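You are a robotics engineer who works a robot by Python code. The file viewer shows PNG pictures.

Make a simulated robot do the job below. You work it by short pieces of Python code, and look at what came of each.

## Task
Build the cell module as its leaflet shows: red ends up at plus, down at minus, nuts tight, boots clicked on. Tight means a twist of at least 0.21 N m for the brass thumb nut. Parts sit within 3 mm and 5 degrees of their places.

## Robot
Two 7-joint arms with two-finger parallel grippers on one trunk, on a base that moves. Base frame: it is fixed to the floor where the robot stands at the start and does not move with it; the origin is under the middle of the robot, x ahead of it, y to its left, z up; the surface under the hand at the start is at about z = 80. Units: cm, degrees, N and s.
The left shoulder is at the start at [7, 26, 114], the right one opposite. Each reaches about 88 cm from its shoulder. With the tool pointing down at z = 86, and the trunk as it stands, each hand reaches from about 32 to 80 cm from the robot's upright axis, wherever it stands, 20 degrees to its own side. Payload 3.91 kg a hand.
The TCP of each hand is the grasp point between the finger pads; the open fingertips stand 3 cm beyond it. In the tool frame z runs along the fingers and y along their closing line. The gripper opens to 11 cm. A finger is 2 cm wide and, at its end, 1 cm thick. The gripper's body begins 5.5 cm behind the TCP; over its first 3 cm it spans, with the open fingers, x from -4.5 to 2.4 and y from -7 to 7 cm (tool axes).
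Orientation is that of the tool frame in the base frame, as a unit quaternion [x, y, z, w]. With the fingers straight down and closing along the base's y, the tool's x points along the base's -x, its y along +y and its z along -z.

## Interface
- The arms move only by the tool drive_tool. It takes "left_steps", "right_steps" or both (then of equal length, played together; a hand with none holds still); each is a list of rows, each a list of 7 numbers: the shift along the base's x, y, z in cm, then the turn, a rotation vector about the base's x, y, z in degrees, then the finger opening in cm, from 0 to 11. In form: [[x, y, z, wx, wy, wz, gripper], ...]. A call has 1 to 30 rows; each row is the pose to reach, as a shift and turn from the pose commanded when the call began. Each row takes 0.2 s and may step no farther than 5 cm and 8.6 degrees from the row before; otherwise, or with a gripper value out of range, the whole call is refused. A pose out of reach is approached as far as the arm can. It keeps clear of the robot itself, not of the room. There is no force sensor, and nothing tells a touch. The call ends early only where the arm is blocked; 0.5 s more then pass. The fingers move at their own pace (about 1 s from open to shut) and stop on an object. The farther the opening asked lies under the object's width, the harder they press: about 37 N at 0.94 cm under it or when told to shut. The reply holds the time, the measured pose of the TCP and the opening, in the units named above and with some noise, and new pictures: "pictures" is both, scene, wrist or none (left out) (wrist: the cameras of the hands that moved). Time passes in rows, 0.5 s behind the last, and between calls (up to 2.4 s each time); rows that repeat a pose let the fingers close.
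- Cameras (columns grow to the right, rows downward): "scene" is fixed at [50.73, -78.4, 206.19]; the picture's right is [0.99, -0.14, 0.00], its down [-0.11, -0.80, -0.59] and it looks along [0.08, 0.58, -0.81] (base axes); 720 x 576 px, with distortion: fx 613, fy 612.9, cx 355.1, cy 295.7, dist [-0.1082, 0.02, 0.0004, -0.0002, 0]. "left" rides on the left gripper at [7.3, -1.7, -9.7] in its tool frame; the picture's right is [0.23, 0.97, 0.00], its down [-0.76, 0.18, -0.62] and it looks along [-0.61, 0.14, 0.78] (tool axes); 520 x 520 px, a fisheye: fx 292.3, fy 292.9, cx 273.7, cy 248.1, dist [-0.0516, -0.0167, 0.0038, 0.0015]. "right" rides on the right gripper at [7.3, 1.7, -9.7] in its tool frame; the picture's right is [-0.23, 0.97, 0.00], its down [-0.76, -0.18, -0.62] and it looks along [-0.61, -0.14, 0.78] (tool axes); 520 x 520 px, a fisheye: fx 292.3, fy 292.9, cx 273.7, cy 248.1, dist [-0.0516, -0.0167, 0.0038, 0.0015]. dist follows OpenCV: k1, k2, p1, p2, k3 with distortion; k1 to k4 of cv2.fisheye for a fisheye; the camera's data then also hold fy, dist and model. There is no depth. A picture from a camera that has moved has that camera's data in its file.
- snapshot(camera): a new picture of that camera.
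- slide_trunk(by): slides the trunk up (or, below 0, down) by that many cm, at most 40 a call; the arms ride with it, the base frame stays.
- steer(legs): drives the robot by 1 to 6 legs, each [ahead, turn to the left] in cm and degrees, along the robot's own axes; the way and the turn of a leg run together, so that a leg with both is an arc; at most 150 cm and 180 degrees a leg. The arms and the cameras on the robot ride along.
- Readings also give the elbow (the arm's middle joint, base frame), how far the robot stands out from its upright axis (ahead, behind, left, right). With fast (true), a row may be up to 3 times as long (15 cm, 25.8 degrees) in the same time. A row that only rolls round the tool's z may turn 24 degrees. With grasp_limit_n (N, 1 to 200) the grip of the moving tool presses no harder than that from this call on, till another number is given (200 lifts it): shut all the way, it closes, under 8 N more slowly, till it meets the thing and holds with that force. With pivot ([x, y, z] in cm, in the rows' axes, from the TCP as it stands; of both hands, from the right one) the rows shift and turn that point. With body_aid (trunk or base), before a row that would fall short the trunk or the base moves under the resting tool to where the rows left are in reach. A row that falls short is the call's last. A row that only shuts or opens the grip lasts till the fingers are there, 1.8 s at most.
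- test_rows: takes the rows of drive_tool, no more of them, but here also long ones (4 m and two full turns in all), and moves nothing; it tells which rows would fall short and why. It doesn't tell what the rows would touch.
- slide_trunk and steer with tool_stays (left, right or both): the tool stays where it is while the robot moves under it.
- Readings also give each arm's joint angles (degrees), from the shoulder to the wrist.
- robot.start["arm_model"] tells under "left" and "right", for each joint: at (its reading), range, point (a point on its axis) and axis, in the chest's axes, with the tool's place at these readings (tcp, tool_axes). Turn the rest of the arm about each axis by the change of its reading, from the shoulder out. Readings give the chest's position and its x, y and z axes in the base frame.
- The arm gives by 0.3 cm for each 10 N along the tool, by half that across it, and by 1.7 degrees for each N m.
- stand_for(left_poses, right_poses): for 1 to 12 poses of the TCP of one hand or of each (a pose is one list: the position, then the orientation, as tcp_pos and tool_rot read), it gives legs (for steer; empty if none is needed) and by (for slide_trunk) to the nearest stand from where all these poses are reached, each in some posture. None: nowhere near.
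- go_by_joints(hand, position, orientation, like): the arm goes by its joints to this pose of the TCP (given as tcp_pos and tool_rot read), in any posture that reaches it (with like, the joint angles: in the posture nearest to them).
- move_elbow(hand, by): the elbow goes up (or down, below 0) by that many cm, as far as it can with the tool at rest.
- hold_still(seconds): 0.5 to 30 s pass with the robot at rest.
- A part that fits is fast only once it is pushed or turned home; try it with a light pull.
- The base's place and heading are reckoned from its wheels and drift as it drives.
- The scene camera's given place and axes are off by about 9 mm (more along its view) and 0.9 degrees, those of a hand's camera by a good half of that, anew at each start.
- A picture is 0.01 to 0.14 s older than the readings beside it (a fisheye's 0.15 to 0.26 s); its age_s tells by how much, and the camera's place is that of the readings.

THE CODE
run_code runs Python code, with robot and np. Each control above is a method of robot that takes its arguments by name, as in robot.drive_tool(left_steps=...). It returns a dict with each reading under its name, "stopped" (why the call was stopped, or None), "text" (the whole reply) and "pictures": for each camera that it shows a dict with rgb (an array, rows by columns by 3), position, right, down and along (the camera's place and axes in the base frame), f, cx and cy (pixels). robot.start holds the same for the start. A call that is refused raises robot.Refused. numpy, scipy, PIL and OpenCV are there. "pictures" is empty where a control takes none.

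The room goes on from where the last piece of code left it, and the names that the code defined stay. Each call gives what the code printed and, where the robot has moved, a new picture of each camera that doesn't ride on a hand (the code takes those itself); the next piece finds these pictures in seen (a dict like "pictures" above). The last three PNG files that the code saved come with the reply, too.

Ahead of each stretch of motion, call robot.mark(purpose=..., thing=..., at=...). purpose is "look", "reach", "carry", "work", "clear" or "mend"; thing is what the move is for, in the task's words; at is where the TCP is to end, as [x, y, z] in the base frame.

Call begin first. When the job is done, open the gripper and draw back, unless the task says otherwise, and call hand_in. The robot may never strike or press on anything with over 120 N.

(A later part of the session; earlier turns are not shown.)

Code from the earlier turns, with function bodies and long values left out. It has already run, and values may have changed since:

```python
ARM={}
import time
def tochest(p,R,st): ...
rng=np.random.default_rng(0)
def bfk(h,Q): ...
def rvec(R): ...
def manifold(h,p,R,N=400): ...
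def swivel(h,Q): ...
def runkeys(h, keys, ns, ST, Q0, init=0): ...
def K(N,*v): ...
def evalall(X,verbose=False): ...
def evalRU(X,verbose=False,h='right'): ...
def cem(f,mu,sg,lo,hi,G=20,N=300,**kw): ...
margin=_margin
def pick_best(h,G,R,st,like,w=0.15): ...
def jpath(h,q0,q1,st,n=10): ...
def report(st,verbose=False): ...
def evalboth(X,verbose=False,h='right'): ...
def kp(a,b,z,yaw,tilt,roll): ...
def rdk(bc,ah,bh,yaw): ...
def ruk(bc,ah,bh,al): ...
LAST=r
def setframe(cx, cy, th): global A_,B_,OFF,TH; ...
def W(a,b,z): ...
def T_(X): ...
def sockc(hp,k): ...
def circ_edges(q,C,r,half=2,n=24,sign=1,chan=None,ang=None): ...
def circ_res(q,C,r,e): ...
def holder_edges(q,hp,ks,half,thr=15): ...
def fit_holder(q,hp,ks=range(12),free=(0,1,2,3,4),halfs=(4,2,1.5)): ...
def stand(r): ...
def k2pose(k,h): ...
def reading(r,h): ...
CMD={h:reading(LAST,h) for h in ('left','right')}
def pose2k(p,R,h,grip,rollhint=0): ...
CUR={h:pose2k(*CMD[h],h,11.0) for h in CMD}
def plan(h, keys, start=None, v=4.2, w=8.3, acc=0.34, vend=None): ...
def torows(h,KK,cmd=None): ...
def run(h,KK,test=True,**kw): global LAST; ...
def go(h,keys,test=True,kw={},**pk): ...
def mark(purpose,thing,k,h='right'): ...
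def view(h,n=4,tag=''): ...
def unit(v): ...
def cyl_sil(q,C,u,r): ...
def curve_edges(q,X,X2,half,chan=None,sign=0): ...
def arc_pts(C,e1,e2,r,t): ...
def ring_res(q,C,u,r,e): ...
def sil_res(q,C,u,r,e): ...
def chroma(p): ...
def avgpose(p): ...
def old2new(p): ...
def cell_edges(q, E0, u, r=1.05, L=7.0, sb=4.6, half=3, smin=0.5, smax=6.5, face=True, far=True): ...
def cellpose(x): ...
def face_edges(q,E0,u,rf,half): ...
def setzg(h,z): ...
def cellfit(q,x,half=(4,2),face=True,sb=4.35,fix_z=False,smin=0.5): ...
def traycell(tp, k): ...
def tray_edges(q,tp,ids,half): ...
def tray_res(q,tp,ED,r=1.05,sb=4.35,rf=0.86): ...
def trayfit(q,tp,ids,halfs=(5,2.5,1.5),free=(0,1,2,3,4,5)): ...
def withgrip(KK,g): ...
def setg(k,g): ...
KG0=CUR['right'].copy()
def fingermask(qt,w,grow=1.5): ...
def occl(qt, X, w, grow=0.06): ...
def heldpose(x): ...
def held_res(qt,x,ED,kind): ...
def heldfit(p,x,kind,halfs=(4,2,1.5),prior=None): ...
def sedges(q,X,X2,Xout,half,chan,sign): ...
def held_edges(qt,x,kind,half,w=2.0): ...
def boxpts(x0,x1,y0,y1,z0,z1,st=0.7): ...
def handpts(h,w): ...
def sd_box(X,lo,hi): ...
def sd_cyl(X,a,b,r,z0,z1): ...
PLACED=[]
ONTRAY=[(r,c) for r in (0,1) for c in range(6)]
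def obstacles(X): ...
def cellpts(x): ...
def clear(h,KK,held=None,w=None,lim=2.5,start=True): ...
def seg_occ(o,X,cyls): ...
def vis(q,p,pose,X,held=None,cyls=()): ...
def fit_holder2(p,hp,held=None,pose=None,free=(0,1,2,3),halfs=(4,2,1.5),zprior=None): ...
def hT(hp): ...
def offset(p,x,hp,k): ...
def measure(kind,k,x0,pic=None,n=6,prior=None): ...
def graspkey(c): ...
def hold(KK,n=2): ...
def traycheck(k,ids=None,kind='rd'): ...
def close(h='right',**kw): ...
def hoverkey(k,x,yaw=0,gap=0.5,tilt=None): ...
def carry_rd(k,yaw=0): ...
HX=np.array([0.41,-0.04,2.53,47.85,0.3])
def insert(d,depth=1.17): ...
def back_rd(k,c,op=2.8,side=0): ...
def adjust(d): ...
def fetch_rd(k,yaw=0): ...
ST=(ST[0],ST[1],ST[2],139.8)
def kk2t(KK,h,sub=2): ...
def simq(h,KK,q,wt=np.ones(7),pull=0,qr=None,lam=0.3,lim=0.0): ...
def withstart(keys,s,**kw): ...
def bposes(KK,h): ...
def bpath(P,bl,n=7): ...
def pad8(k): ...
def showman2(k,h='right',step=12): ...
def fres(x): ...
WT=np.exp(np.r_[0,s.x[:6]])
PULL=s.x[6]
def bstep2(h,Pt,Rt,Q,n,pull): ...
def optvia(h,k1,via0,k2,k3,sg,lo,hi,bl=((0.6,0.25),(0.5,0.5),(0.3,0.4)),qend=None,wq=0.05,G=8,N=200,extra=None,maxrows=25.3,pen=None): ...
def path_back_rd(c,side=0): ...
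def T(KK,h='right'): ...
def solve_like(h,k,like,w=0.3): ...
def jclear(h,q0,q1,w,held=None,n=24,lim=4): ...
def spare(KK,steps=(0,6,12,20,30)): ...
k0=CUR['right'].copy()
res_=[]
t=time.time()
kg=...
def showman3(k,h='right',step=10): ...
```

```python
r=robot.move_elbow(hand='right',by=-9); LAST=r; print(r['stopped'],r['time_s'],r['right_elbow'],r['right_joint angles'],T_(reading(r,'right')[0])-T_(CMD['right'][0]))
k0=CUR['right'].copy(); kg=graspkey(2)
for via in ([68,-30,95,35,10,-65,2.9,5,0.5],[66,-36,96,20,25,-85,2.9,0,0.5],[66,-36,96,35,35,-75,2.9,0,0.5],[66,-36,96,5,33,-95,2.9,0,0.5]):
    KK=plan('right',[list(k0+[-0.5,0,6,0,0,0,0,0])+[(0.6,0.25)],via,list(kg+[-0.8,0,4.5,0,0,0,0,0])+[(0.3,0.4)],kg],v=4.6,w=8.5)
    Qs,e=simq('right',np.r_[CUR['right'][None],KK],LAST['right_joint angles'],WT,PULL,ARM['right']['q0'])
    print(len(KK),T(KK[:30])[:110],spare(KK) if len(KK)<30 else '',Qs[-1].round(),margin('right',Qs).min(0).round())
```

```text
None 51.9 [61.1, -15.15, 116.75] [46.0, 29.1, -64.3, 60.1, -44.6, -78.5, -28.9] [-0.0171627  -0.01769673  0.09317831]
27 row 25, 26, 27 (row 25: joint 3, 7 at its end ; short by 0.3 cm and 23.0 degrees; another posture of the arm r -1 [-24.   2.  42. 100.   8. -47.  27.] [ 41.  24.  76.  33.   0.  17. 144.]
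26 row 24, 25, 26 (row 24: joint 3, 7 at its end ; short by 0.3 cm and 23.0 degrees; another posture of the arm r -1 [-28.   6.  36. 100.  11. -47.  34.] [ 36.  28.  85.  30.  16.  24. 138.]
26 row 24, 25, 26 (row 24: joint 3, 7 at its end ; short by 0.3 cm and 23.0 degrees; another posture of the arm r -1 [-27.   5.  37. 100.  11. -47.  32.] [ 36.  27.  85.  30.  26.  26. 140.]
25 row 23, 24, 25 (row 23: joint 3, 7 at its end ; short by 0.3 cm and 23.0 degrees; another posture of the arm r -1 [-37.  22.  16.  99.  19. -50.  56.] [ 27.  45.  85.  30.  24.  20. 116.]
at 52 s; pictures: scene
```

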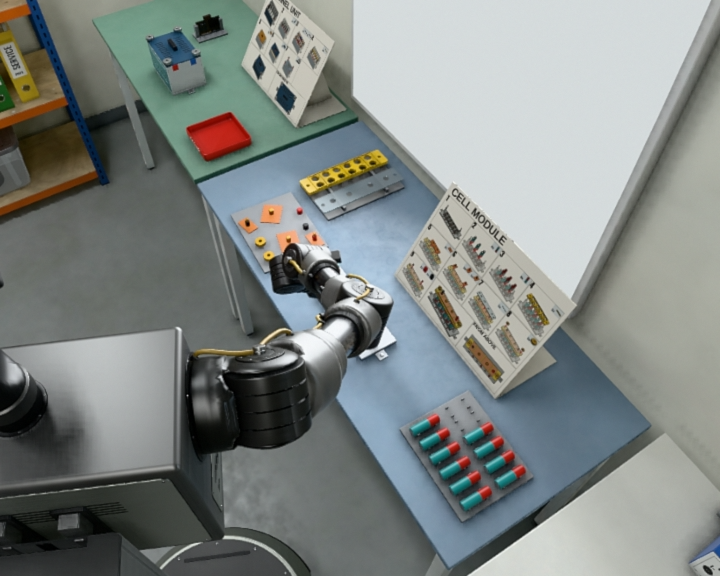

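```python
rows=torows('right',KK); print(np.round(rows,1)[-6:])
def torows(h,KK,cmd=None):
    p0,R0_=CMD[h] if cmd is None else cmd; rows=[]; prev=np.zeros(3)
    for k in KK:
        p,R=k2pose(k,h); w=rvec(R@R0_.T); n=np.linalg.norm(w)
        if n>1e-6:
            c=[w*(1+360*j/n) for j in (-1,0,1)]; w=min(c,key=lambda v:np.linalg.norm(v-prev))
        prev=w; rows.append([float(x) for x in list(p-p0)+list(w)+[k[6]]])
    return rows
print(np.round(torows('right',KK),1)[-6:]); print(T(KK),spare(KK))
```

```text
[[  19.6  -34.4    1.2   96.5   49.7 -113.     2.9]
 [  20.3  -36.3    0.3  103.    51.3 -118.4    2.9]
 [  20.9  -38.2   -0.9  109.6   53.  -123.6    2.9]
 [  21.6  -39.8   -2.7 -114.5  -54.1  127.     2.9]
 [  22.   -39.7   -5.  -114.4  -54.   126.8    2.9]
 [  22.2  -39.6   -5.7 -114.4  -54.   126.8    2.9]]
[[  19.6  -34.4    1.2   96.5   49.7 -113.     2.9]
 [  20.3  -36.3    0.3  103.    51.3 -118.4    2.9]
 [  20.9  -38.2   -0.9  109.6   53.  -123.6    2.9]
 [  21.6  -39.8   -2.7  115.3   54.5 -127.9    2.9]
 [  22.   -39.7   -5.   115.5   54.5 -128.1    2.9]
 [  22.2  -39.6   -5.7  115.5   54.5 -128.1    2.9]]
every row is in reach 30
at 52 s; pictures: scene
```

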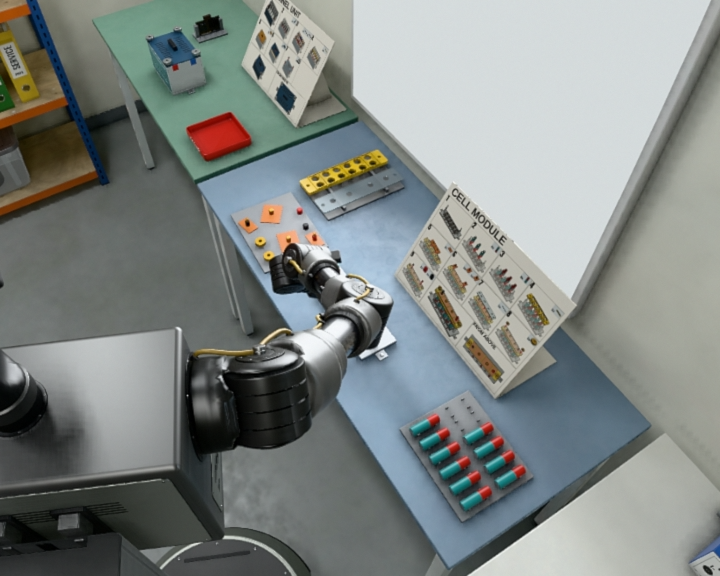

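```python
def path_back_rd(c,side=0):
    k0=CUR['right'].copy(); kg=graspkey(c)
    KK=optvia('right',k0+[-0.5,side,6,0,0,0,0,0],(65,-36,96,10,28,-95,2.9),kg+[-0.8,0,5,0,0,0,0,0],kg,[2,3,1,15,10,15,8],[60,-46,94.5,-20,0,-125,-15],[68,-28,99,45,50,-55,15],qend=np.array([-10,68,-65,98,25,-58,125]),wq=0.08,G=6)
    return hold(KK,min(2,30-len(KK)))
KK=path_back_rd(2); cl=clear('right',KK,w=2.9); print(len(KK),cl)
mark('reach','cell',kg); run('right',KK)
d,tp=traycheck((1,2))
```

```text
via [ 67.7 -36.1  94.5  12.8  50.  -99.8  15. ] margins [51. 52. 62. 32. 29. 25. 42.] rows 23.9 qend [-13.  71. -63.  99.  22. -63. 130.]
29 {('finger', 'cells'): (0.35, 0.0), ('finger', 'traycells'): (0.55, 29.0), ('finger', 'table'): (0.91, 29.0)}
t=57.8 n=29 err [ 0.04 -0.2   0.09] [-0.05 -0.09 -0.38] grip 2.87 q [  0.  73. -80.  99.  19. -64. 138.] trunk 139.96 
 tray [ 54.35 -52.17  81.69  -0.93  -0.12   0.04   9.01] res 0.18 end in tool [ 0.54 -0.03  2.35] shift [-0.19  0.03  0.05]
at 58 s; pictures: scene, a.png
```

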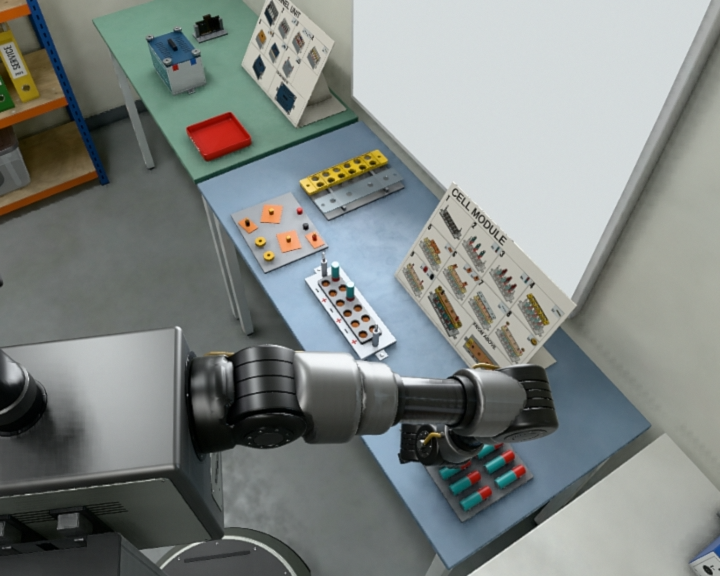

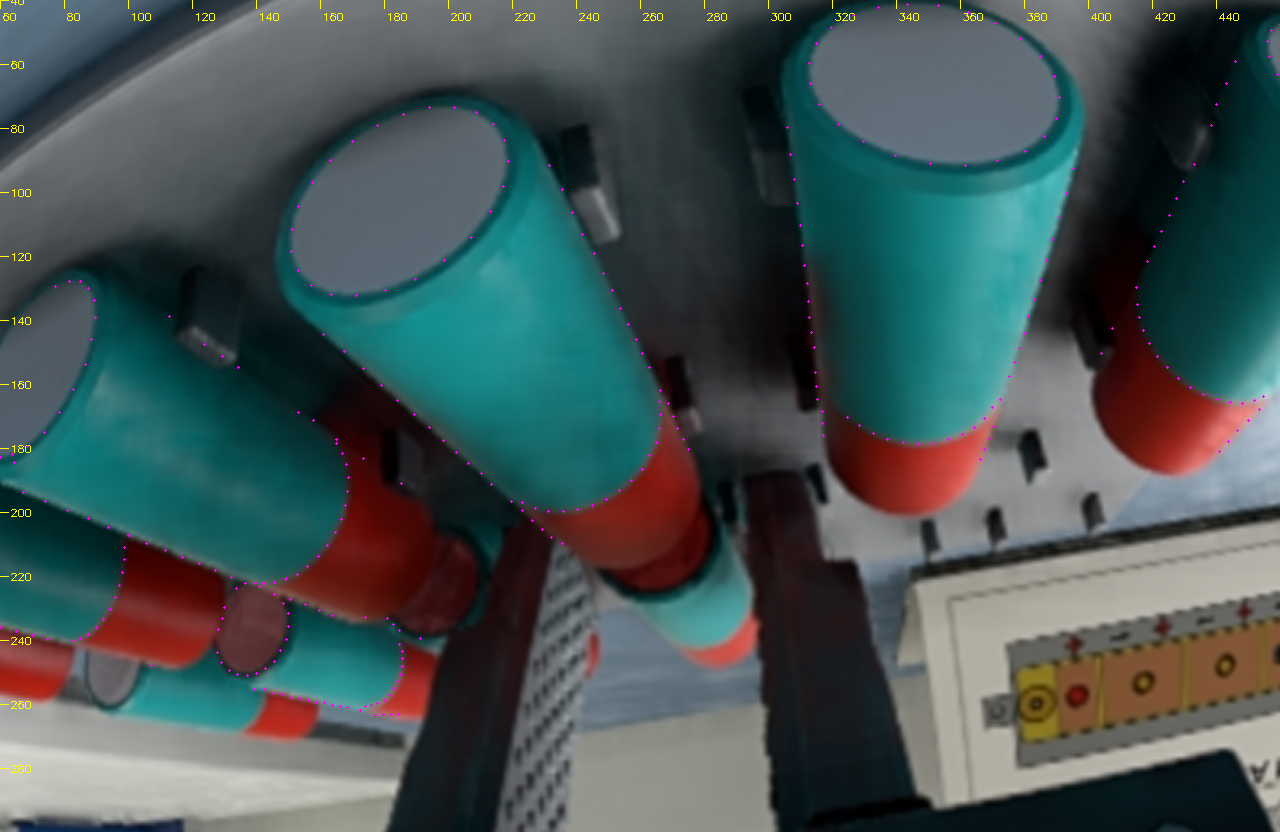

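```python
def carry_rd(k,yaw=0,qend=None):
    k0=CUR['right'].copy(); kh=hoverkey(k,HX,yaw); mark('carry','cell',kh-[0,0,1.6,0,0,0,0,0])
    for zmin in (97,98.5,100):
        KK=optvia('right',k0+[0,0.5,5.5,0,0,0,0,0],(65,-38,zmin+0.5,10,30,-90,0),kh+[0.3,0,7.8,0,-2,0,0,0],kh,[2,3,1,15,10,15,8],[60,-48,zmin,-20,0,-125,-15],[67,-30,zmin+3,45,50,-55,15],bl=((0.6,0.2),(0.5,0.5),(0.4,0.5)),extra=kh-[0,0,1.7,0,0,0,0,0],qend=qend,G=6,maxrows=27.5)
        KK=hold(KK,max(0,min(2,30-len(KK)))); c=clear('right',KK,cellpts(HX)); print(len(KK),c)
        if all(v[0]>(0.3 if (v[1]<1.5 or v[1]>len(KK)-5) else 1.0) for v in c.values()): return KK
    raise RuntimeError('no clear path')
def fetch_rd(k,yaw=0,qend=None):
    w=close(); assert 1.85<w<2.1
    KK=carry_rd(k,yaw,qend); run('right',KK)
    return measure('rd',k,HX,'b.png')
adjust(d*[0.85,1,0.85])
d,tl,x=fetch_rd(10,20)
```

```text
t=58.5 n=3 err [ 0.08 -0.15  0.14] [-0.13 -0.07 -0.17] grip 2.87 q [  0.  73. -81.  99.  19. -64. 138.] trunk 139.96 
t=59.3 n=1 err [ 0.13 -0.19  0.18] [-0.13 -0.07 -0.17] grip 1.95 q [  0.  73. -80. 100.  19. -64. 138.] trunk 139.96 
  via [ 67.  -30.   97.   36.1  34.5 -55.    8. ] margins [67. 62. 23. 30. 20. 49. 34.] rows 26.6 qend [  69.   39. -124.   86.  -47.  -60.    7.]
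30 {('finger', 'table'): (0.95, 0.0), ('finger', 'traycells'): (0.39, 0.0), ('held', 'table'): (0.63, 0.0), ('held', 'traycells'): (1.73, 0.0), ('held', 'holder'): (0.44, 29.0)}
t=65.6 n=30 err [ 0.05 -0.06  0.04] [ 0.11 -0.05 -0.05] grip 1.95 q [ 55.  48. -95.  90. -43. -70. -17.] trunk 139.89 
 held [ 0.44 -0.04  2.63 48.07  0.54] holder [ 59.89 -16.47  82.09   0.21   1.09] res 0.15 0.21 offset [-0.15 -0.12 -0.62] tilt [-0.02 -0.58]
at 66 s; pictures: scene, b.png
```

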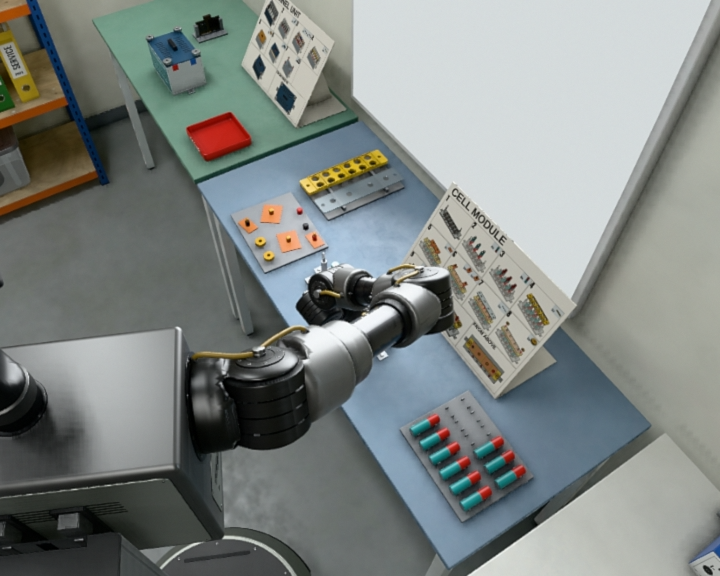

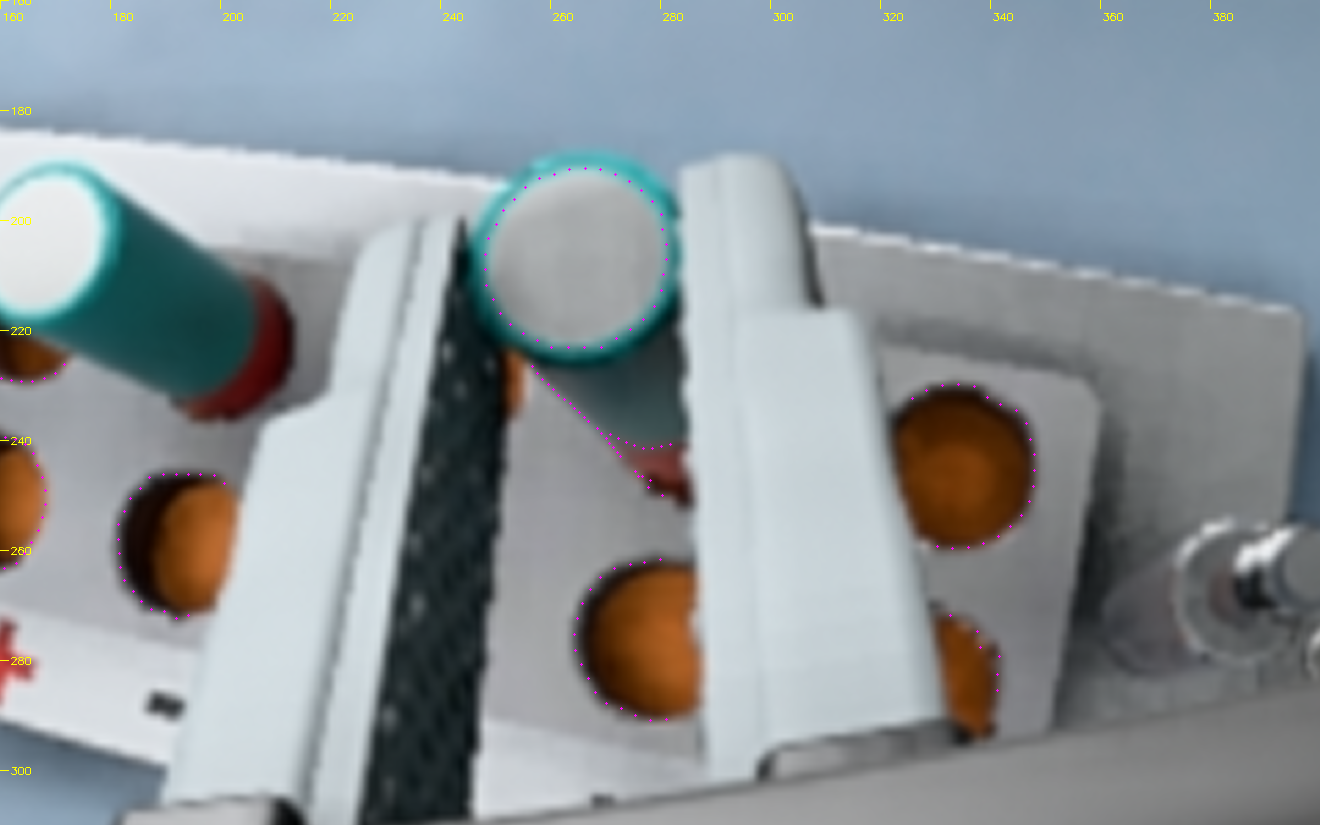

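```python
insert(d,1.15)
d,tl,x=measure('rd',10,x,'a.png')
```

```text
t=67.0 n=7 err [-0.09 -0.11  0.12] [ 0.11  0.05 -0.03] grip 1.95 q [ 55.  47. -99.  88. -38. -69. -19.] trunk 139.89 
 held [ 0.46 -0.04  2.59 48.11  1.08] holder [ 59.87 -16.37  82.11   0.21   1.09] res 0.14 0.21 offset [-0.02  0.17  1.14] tilt [ 0.13 -1.1 ]
at 67 s; pictures: scene, a.png
```

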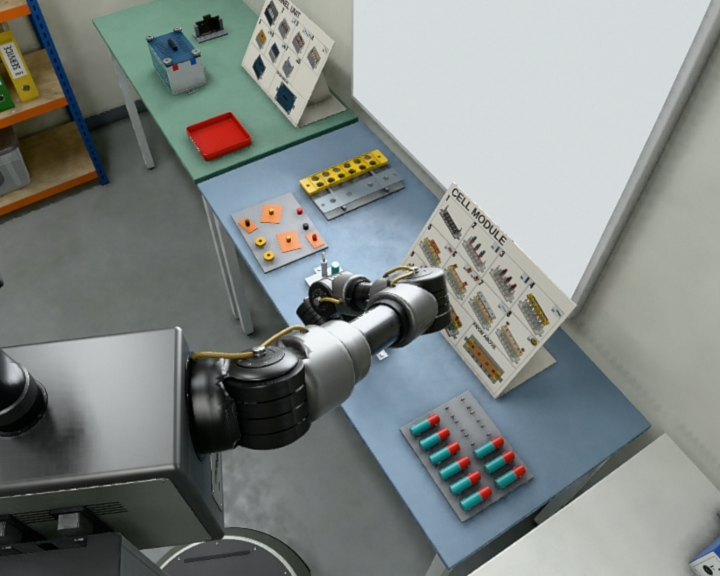

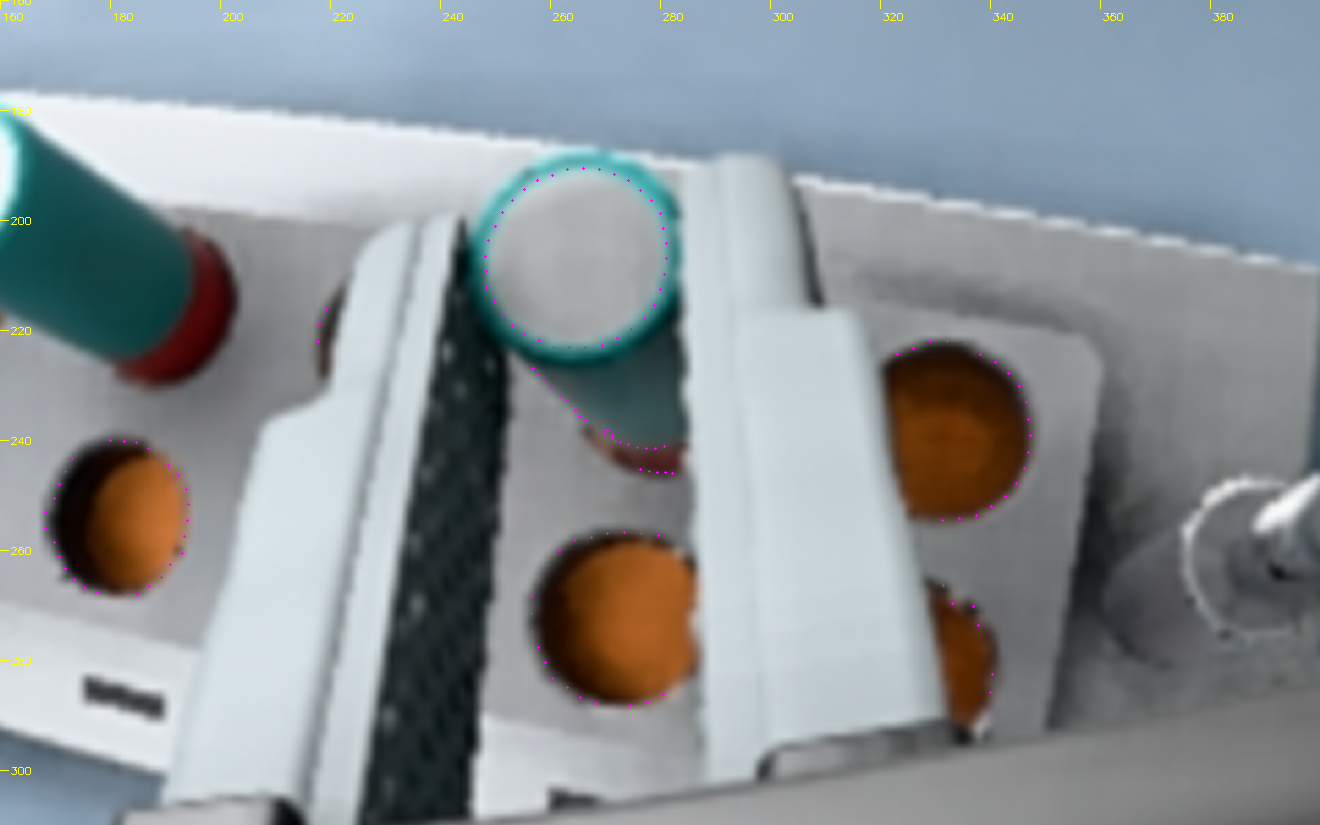

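```python
def back_rd(k,c,op=2.8,side=0,corr=(0,0,0)):
    k0=setg(CUR['right'],op); PLACED.append(k); kg=graspkey(c); ONTRAY.remove((1,c))
    mark('clear','cell',k0); run('right',k0[None],test=False)
    KK=path_back_rd(c,side); cl=clear('right',KK,w=2.9); print(len(KK),cl)
    assert all(v[0]>(0.05 if (v[1]<1.5 or v[1]>len(KK)-5) else 1.0) for v in cl.values())
    mark('reach','cell',kg); run('right',KK)
    return traycheck((1,c))
KG0[0]-=0.1
d,tp=back_rd(10,3)
assert np.abs(d).max()<0.35
adjust(d*[0.85,1,0.85])
d,tl,x=fetch_rd(4,20)
```

```text
t=67.8 n=1 err [-0.07 -0.11  0.1 ] [ 0.11  0.05 -0.03] grip 2.87 q [ 55.  47. -99.  88. -38. -69. -19.] trunk 139.89 
  via [  67.7  -31.4   94.6   21.7   50.  -122.6   -2.7] margins [49. 68. 48. 31. 28. 40. 42.] rows 25.2 qend [-16.  72. -68.  98.  29. -60. 130.]
30 {('finger', 'cells'): (0.4, 0.0), ('finger', 'traycells'): (0.55, 30.0), ('finger', 'table'): (0.91, 30.0)}
t=73.9 n=30 err [-0.03 -0.21  0.19] [-0.06 -0.09 -0.03] grip 2.87 q [ -2.  74. -85.  99.  28. -61. 136.] trunk 139.85 
 tray [ 54.57 -52.03  81.59  -1.24  -0.35   0.03   9.01] res 0.2 end in tool [0.37 0.06 2.58] shift [ 0.09  0.11 -0.01]
t=74.7 n=1 err [ 0.01 -0.17  0.18] [ 0.07 -0.01  0.02] grip 1.95 q [ -2.  74. -85.  99.  28. -61. 136.] trunk 139.85 
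  via [ 67.  -30.   97.1  27.8  14.5 -55.    2.6] margins [64. 58. 23. 30.  9. 52. 36.] rows 27.1 qend [  69.   35. -124.   88.  -57.  -62.   18.]
30 {('finger', 'table'): (0.91, 0.0), ('finger', 'traycells'): (0.42, 0.0), ('held', 'table'): (0.59, 0.0), ('held', 'traycells'): (1.7, 0.0), ('held', 'cells'): (0.84, 26.5), ('held', 'holder'): (0.44, 29.0), ('finger', 'cells'): (1.94, 29.0)}
t=81.0 n=30 err [-0.11 -0.09  0.16] [0.22 0.05 0.02] grip 1.95 q [  61.   42. -104.   91.  -60.  -70.    5.] trunk 139.98 
 held [ 0.39 -0.05  2.62 47.98  0.22] holder [ 59.99 -16.43  82.03   0.22   1.09] res 0.16 0.27 offset [-0.01 -0.13 -0.65] tilt [-0.05 -0.25]
at 81 s; pictures: scene, a.png, b.png
```

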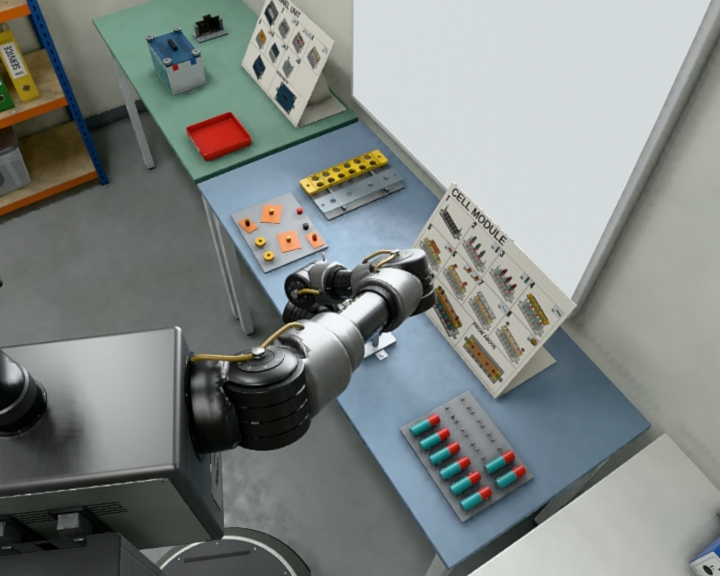

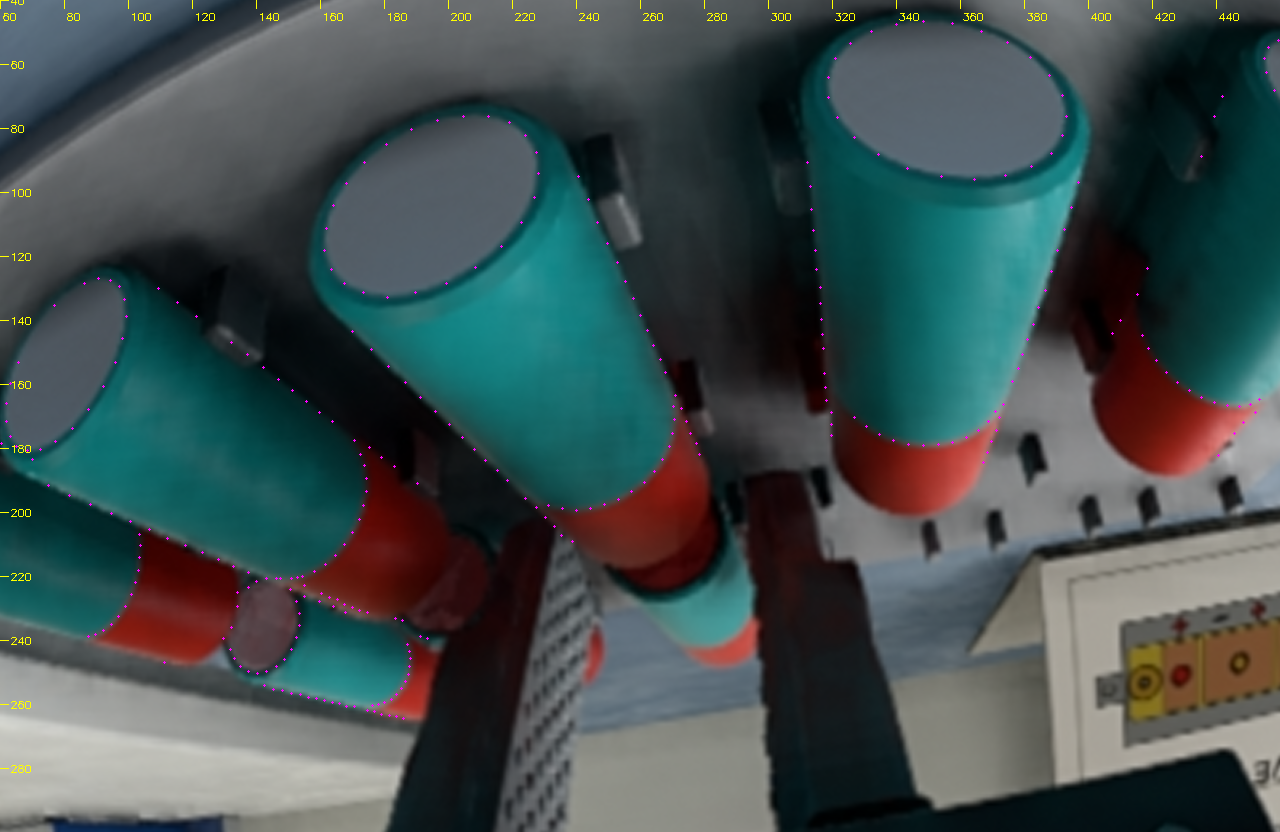

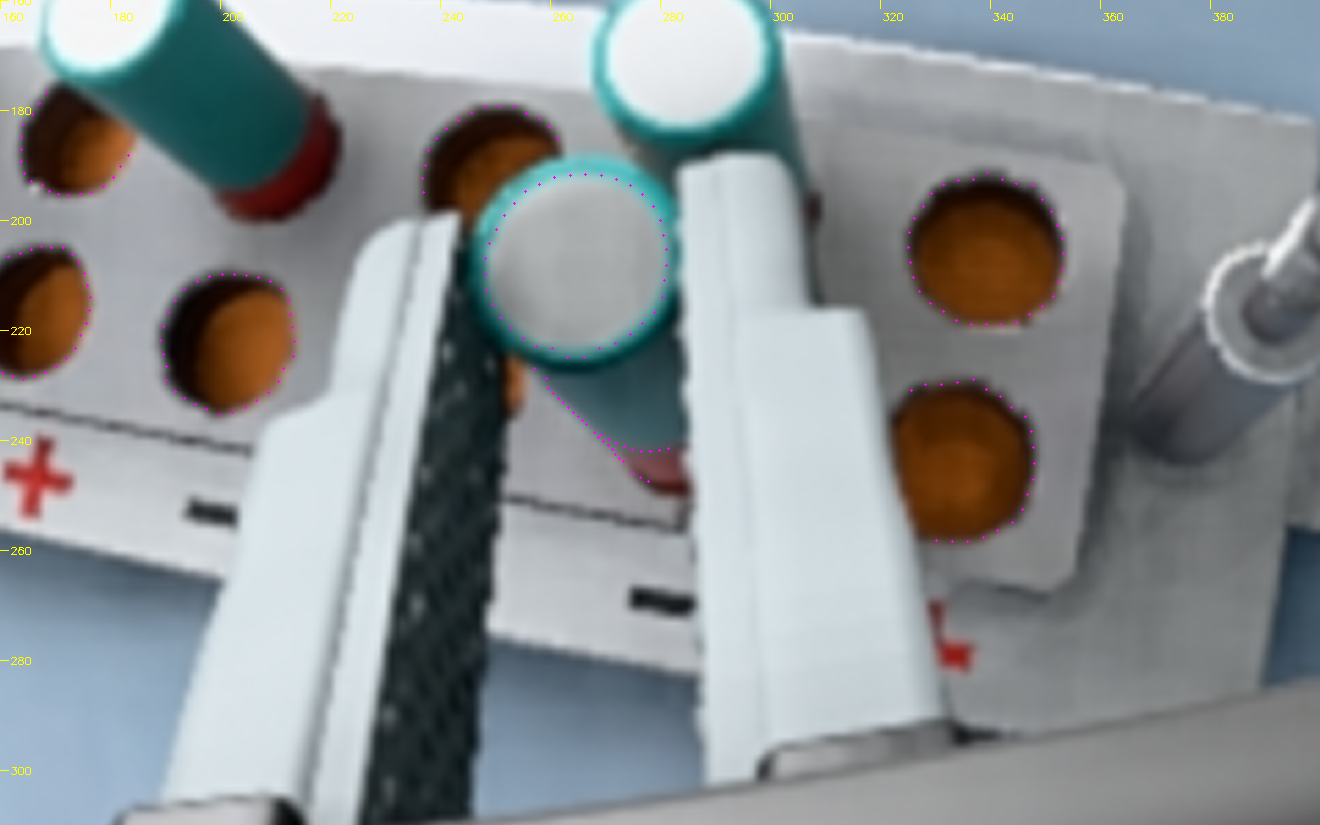

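```python
d[1]=-0.06
insert(d,1.12)
d,tl,x=measure('rd',4,x,'c.png')
assert d[2]>0.9
d,tp=back_rd(4,4)
assert np.abs(d).max()<0.35
adjust(d*[0.85,1,0.85])
d,tl,x=fetch_rd(2,12)
```

```text
t=82.8 n=7 err [-0.14 -0.16  0.07] [ 0.27  0.2  -0.1 ] grip 1.95 q [  60.   41. -108.   88.  -53.  -69.    3.] trunk 139.98 
 held [ 0.41 -0.04  2.61 48.52  0.56] holder [ 59.95 -16.38  82.09   0.3    1.09] res 0.13 0.23 offset [0.   0.05 1.16] tilt [-0.43 -0.75]
t=83.4 n=1 err [-0.12 -0.12  0.07] [ 0.27  0.2  -0.1 ] grip 2.85 q [  60.   41. -108.   88.  -53.  -68.    3.] trunk 139.98 
  via [ 68.  -28.   94.5  33.3  40.1 -55.   -3.3] margins [58. 64. 39. 31. 13. 42. 37.] rows 25.5 qend [ -7.  74. -87.  97.  35. -58. 135.]
30 {('finger', 'cells'): (0.38, 0.5), ('finger', 'traycells'): (0.55, 30.0), ('finger', 'table'): (0.91, 30.0)}
t=89.7 n=30 err [-0.1  -0.16  0.07] [ 0.13 -0.02  0.17] grip 2.85 q [  1.  75. -97.  97.  36. -59. 138.] trunk 139.67 
 tray [ 54.71 -52.23  81.48  -1.54  -0.24  -0.12   9.01] res 0.17 end in tool [ 0.38 -0.18  2.69] shift [ 0.15 -0.13 -0.1 ]
t=90.4 n=3 err [-0.13 -0.06  0.2 ] [ 0.13 -0.02  0.17] grip 2.85 q [  0.  75. -97.  97.  35. -58. 138.] trunk 139.67 
t=91.2 n=1 err [-0.13 -0.04  0.17] [ 0.06 -0.11 -0.34] grip 2.54 q [  0.  75. -96.  97.  34. -58. 139.] trunk 139.67 
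Traceback (most recent call last):
  File "code74", line 9, in <module>
    d,tl,x=fetch_rd(2,12)
           ~~~~~~~~^^^^^^
  File "code71", line 10, in fetch_rd
    w=close(); assert 1.85<w<2.1
                      ^^^^^^^^^^
AssertionError
at 91 s; pictures: scene, c.png, a.png
```

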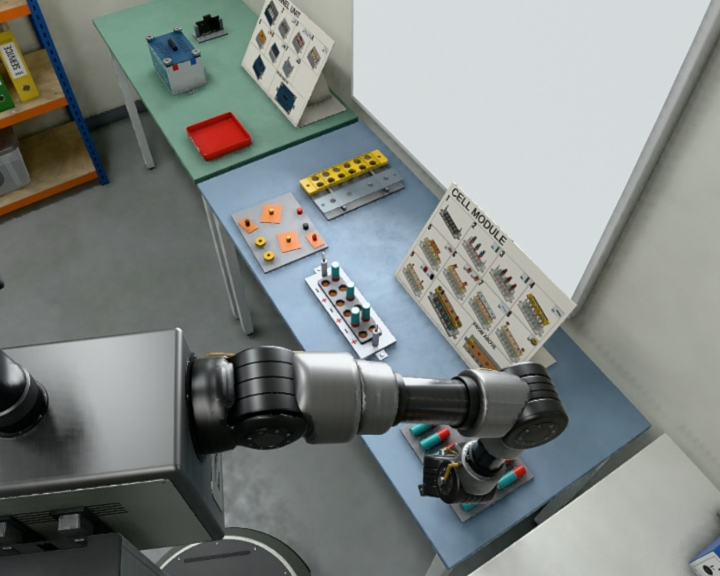

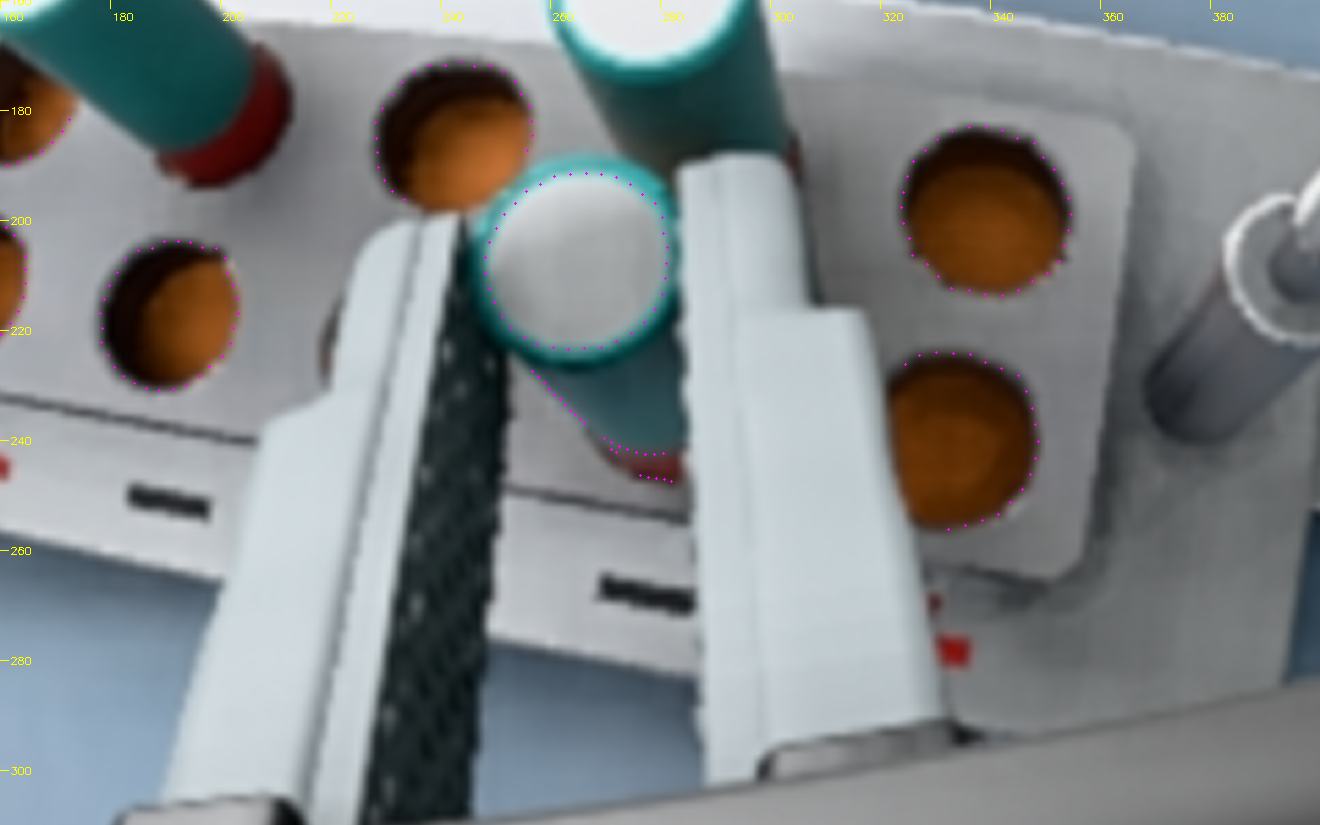

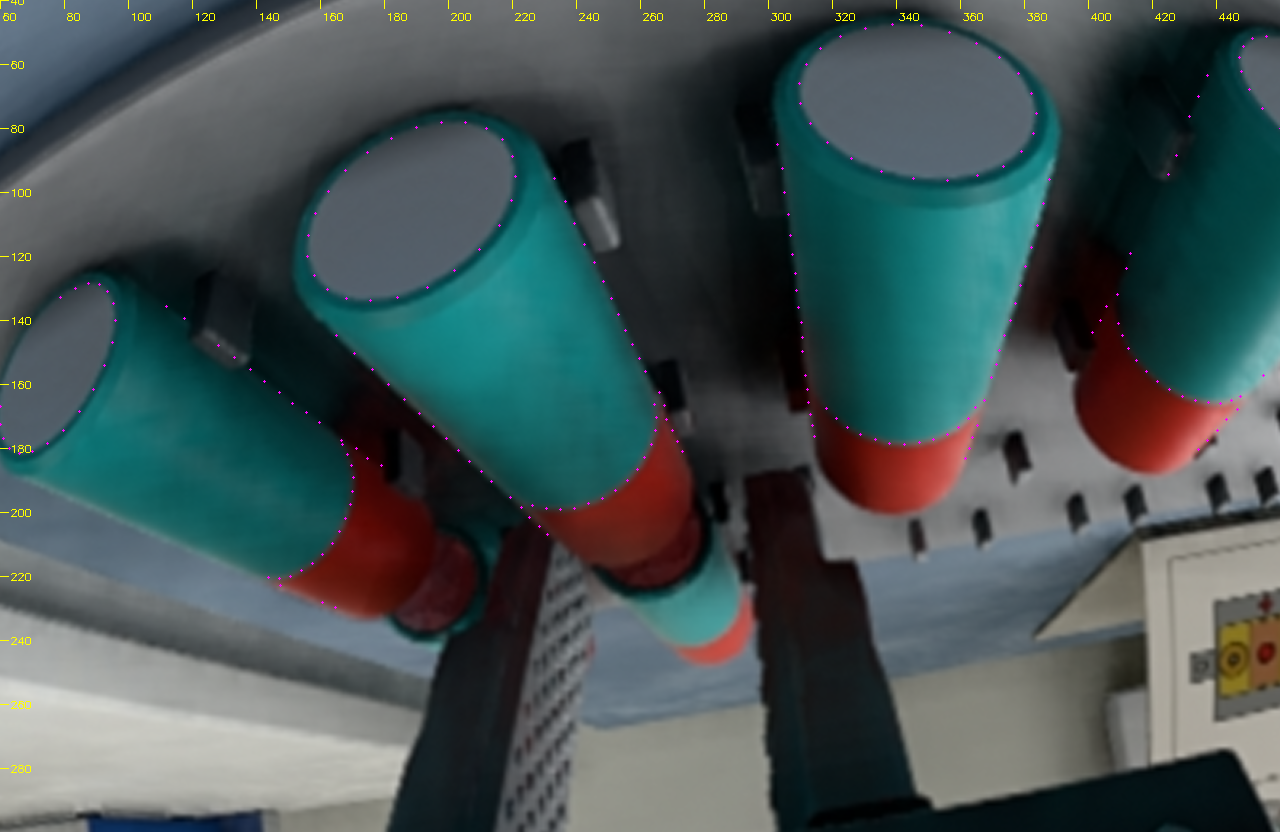

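```python
d,tp=traycheck((1,4))
k0=CUR['right'].copy(); k1=k0+[-0.16,0.04,0.11,0,0,0,0,0]
mark('mend','cell',k1)
run('right',np.array([setg(k0,2.9),setg(k1,2.9),setg(k1,2.9),setg(k1,2.9),setg(k1,0)]))
d,tp=traycheck((1,4))
```

```text
tray [ 54.5  -52.3   81.59  -1.03  -0.33  -0.13   9.01] res 0.18 end in tool [ 0.39 -0.04  2.41] shift [-0.04  0.02  0.11]
t=92.6 n=5 err [-0.06 -0.22  0.09] [ 0.06 -0.11 -0.34] grip 1.96 q [  0.  75. -96.  97.  35. -59. 138.] trunk 139.67 
 tray [ 54.5  -52.26  81.55  -0.96  -0.3   -0.08   9.01] res 0.2 end in tool [ 0.37 -0.03  2.65] shift [ 0.13  0.02 -0.06]
at 93 s; pictures: scene, a.png
```

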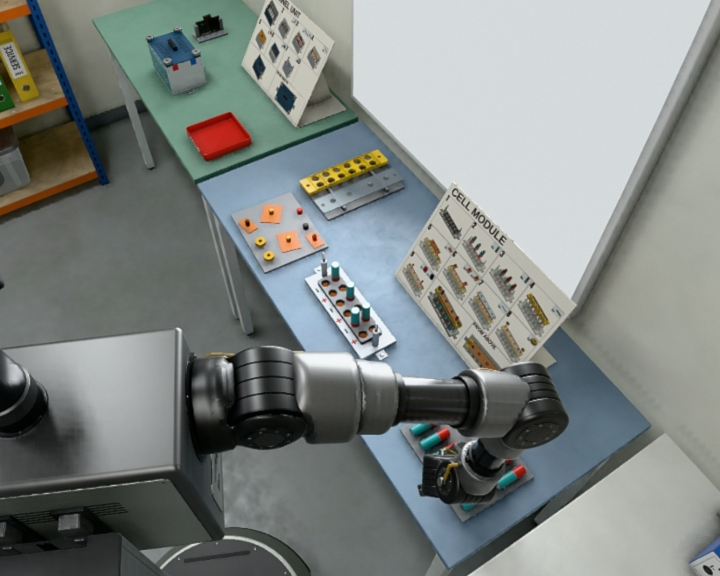

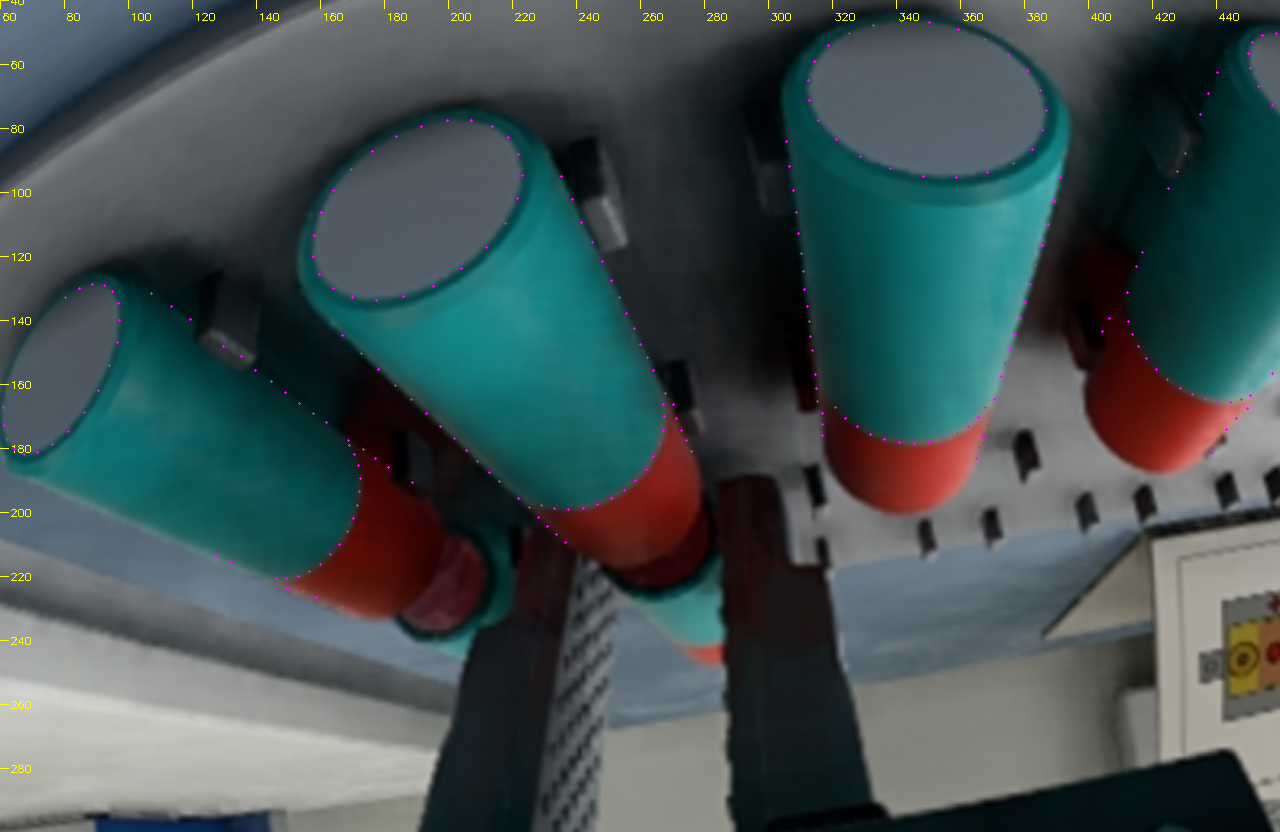

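```python
ESTAR=np.array([0.41,-0.05,2.58])
def carry_rd(k,yaw=0,qend=None):
    k0=CUR['right'].copy(); kh=hoverkey(k,HX,yaw); mark('carry','cell',kh-[0,0,1.6,0,0,0,0,0])
    for zmin in (97,98.5,100):
        KK=optvia('right',k0+[0,0.5,5.5,0,0,0,0,0],(65,-38,zmin+0.5,10,30,-90,0),kh+[0.3,0,8.2,0,-2,0,0,0],kh,[2,3,1,15,10,15,8],[60,-48,zmin,-20,0,-125,-15],[67,-30,zmin+3,45,50,-55,15],bl=((0.6,0.2),(0.5,0.5),(0.4,0.45)),extra=kh-[0,0,1.7,0,0,0,0,0],qend=qend,G=6,maxrows=25.0)
        KK=hold(KK,max(0,min(2,30-len(KK)))); c=clear('right',KK,cellpts(HX)); print(len(KK),c)
        if all(v[0]>(0.3 if (v[1]<1.5 or v[1]>len(KK)-6) else 1.0) for v in c.values()): return KK
    raise RuntimeError('no clear path')
KK=carry_rd(2,12); run('right',KK); print(np.abs(np.diff(KK[-4:,2])))
d,tl,x=measure('rd',2,HX,'b.png')
```

```text
via [  63.   -36.9   97.6   16.5   50.  -112.8    1.4] margins [67. 56. 35. 24. 29. 21. 34.] rows 25.4 qend [ 44.  34. -71.  73. -39. -78. -35.]
30 {('finger', 'table'): (0.94, 0.0), ('finger', 'traycells'): (0.4, 0.0), ('held', 'table'): (0.61, 0.0), ('held', 'traycells'): (1.61, 0.0), ('held', 'post'): (2.18, 18.5), ('held', 'cells'): (0.83, 25.5), ('held', 'holder'): (0.44, 28.0), ('finger', 'cells'): (2.05, 30.0)}
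t=98.7 n=30 err [-0.05 -0.22  0.27] [0.13 0.38 0.19] grip 1.96 q [ 35.  35. -60.  81.  -7. -84. -71.] trunk 139.66 
[0.68278894 0.         0.        ]
 held [ 0.34 -0.04  2.72 48.31  0.5 ] holder [ 60.01 -16.41  82.02  -0.17   1.09] res 0.13 0.27 offset [-0.01 -0.05 -0.56] tilt [-0.35 -0.59]
at 99 s; pictures: scene, b.png
```

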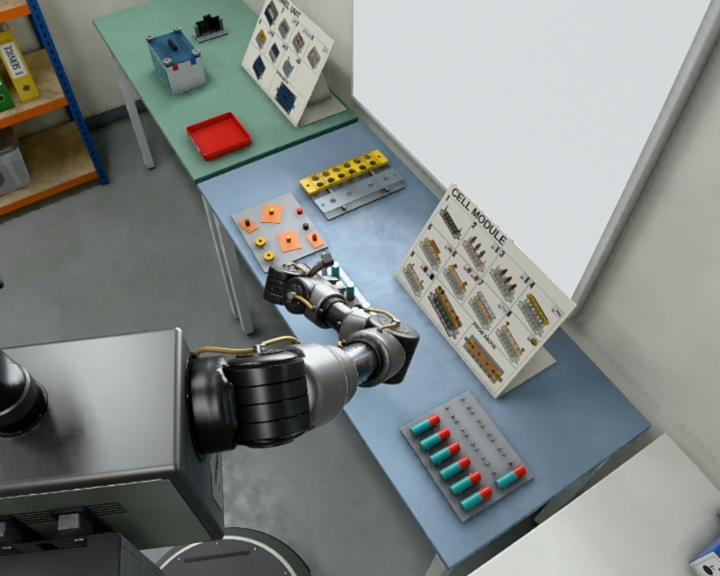

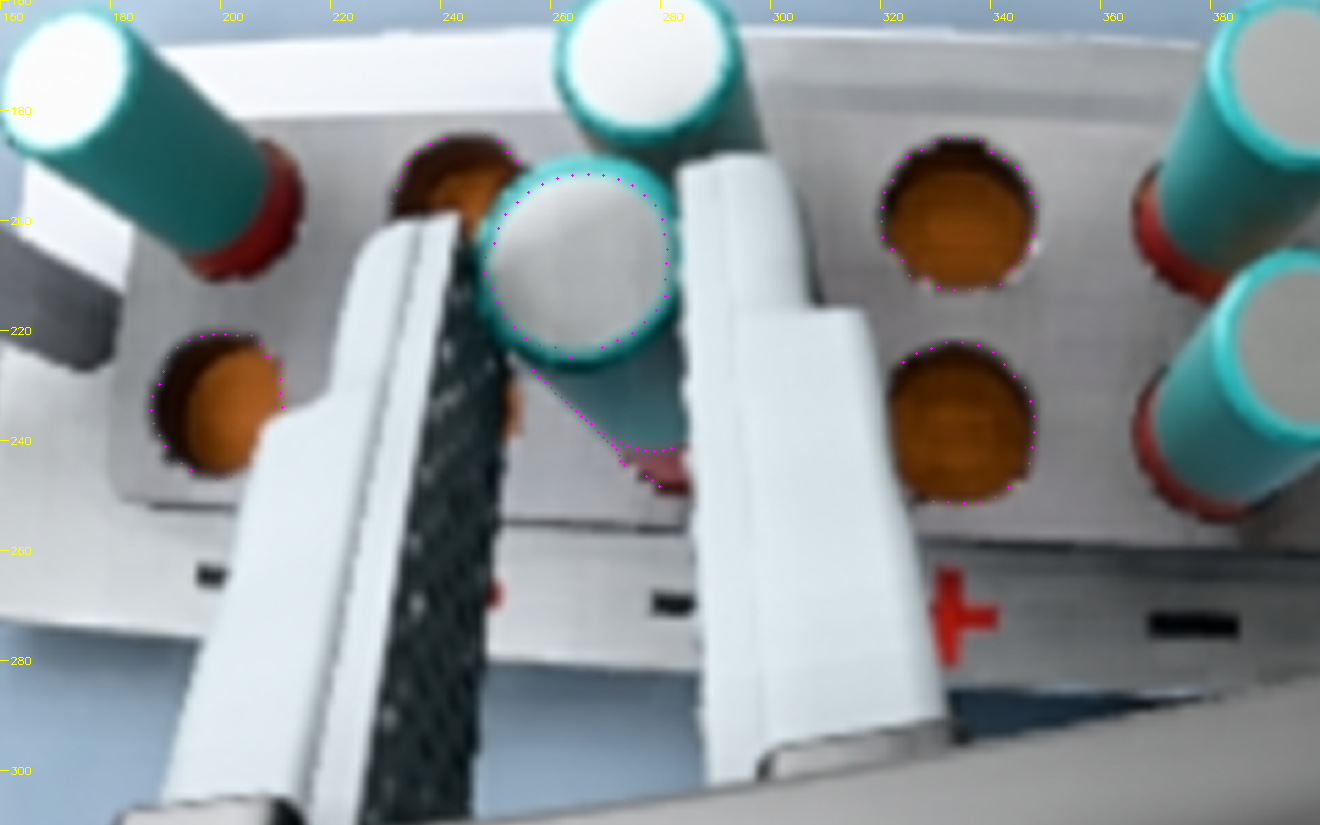

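```python
insert(d,1.1)
d,tl,x=measure('rd',2,x,'c.png')
assert d[2]>0.9
def path_back_rd(c,side=0):
    k0=CUR['right'].copy(); kg=graspkey(c)
    KK=optvia('right',k0+[-0.5,side,6,0,0,0,0,0],(65,-36,96,10,28,-95,2.9),kg+[-0.8,0,5,0,0,0,0,0],kg,[2,3,1,15,10,15,8],[60,-46,94.5,-20,0,-125,-15],[68,-28,99,45,55,-55,15],qend=np.array([5,74,-105,95,40,-56,140]),wq=0.08,G=7,maxrows=24.5)
    return hold(KK,min(2,30-len(KK)))
d,tp=back_rd(2,5)
```

```text
t=100.2 n=7 err [-0.02 -0.21  0.13] [0.03 0.44 0.11] grip 1.96 q [ 35.  34. -62.  78.  -6. -81. -70.] trunk 139.66 
 held [ 0.38 -0.03  2.64 48.4   0.95] holder [ 59.94 -16.37  82.12  -0.01   1.09] res 0.12 0.27 offset [-0.05  0.11  1.12] tilt [-0.34 -1.04]
t=101.6 n=1 err [-0.04 -0.22  0.1 ] [-0.21  0.06  0.29] grip 2.85 q [ 35.  34. -63.  78.  -6. -82. -70.] trunk 139.66 
  via [  66.1  -39.8   96.4    9.7   55.  -105.2   -0.2] margins [68. 57. 26. 29. 22. 24. 31.] rows 24.5 qend [   2.   74. -106.   94.   40.  -57.  141.]
29 {('finger', 'cells'): (0.39, 0.0), ('finger', 'traycells'): (0.71, 29.0), ('finger', 'table'): (0.91, 29.0)}
t=107.5 n=29 err [-0.07 -0.23  0.02] [-0.1  -0.23 -0.01] grip 2.85 q [  11.   74. -118.   94.   41.  -58.  144.] trunk 139.72 
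 tray [ 54.57 -52.1   81.7   -1.26   0.04   0.09   9.01] res 0.16 end in tool [ 0.35 -0.01  2.57] shift [0.04 0.04 0.05]
at 108 s; pictures: scene, c.png, a.png
```

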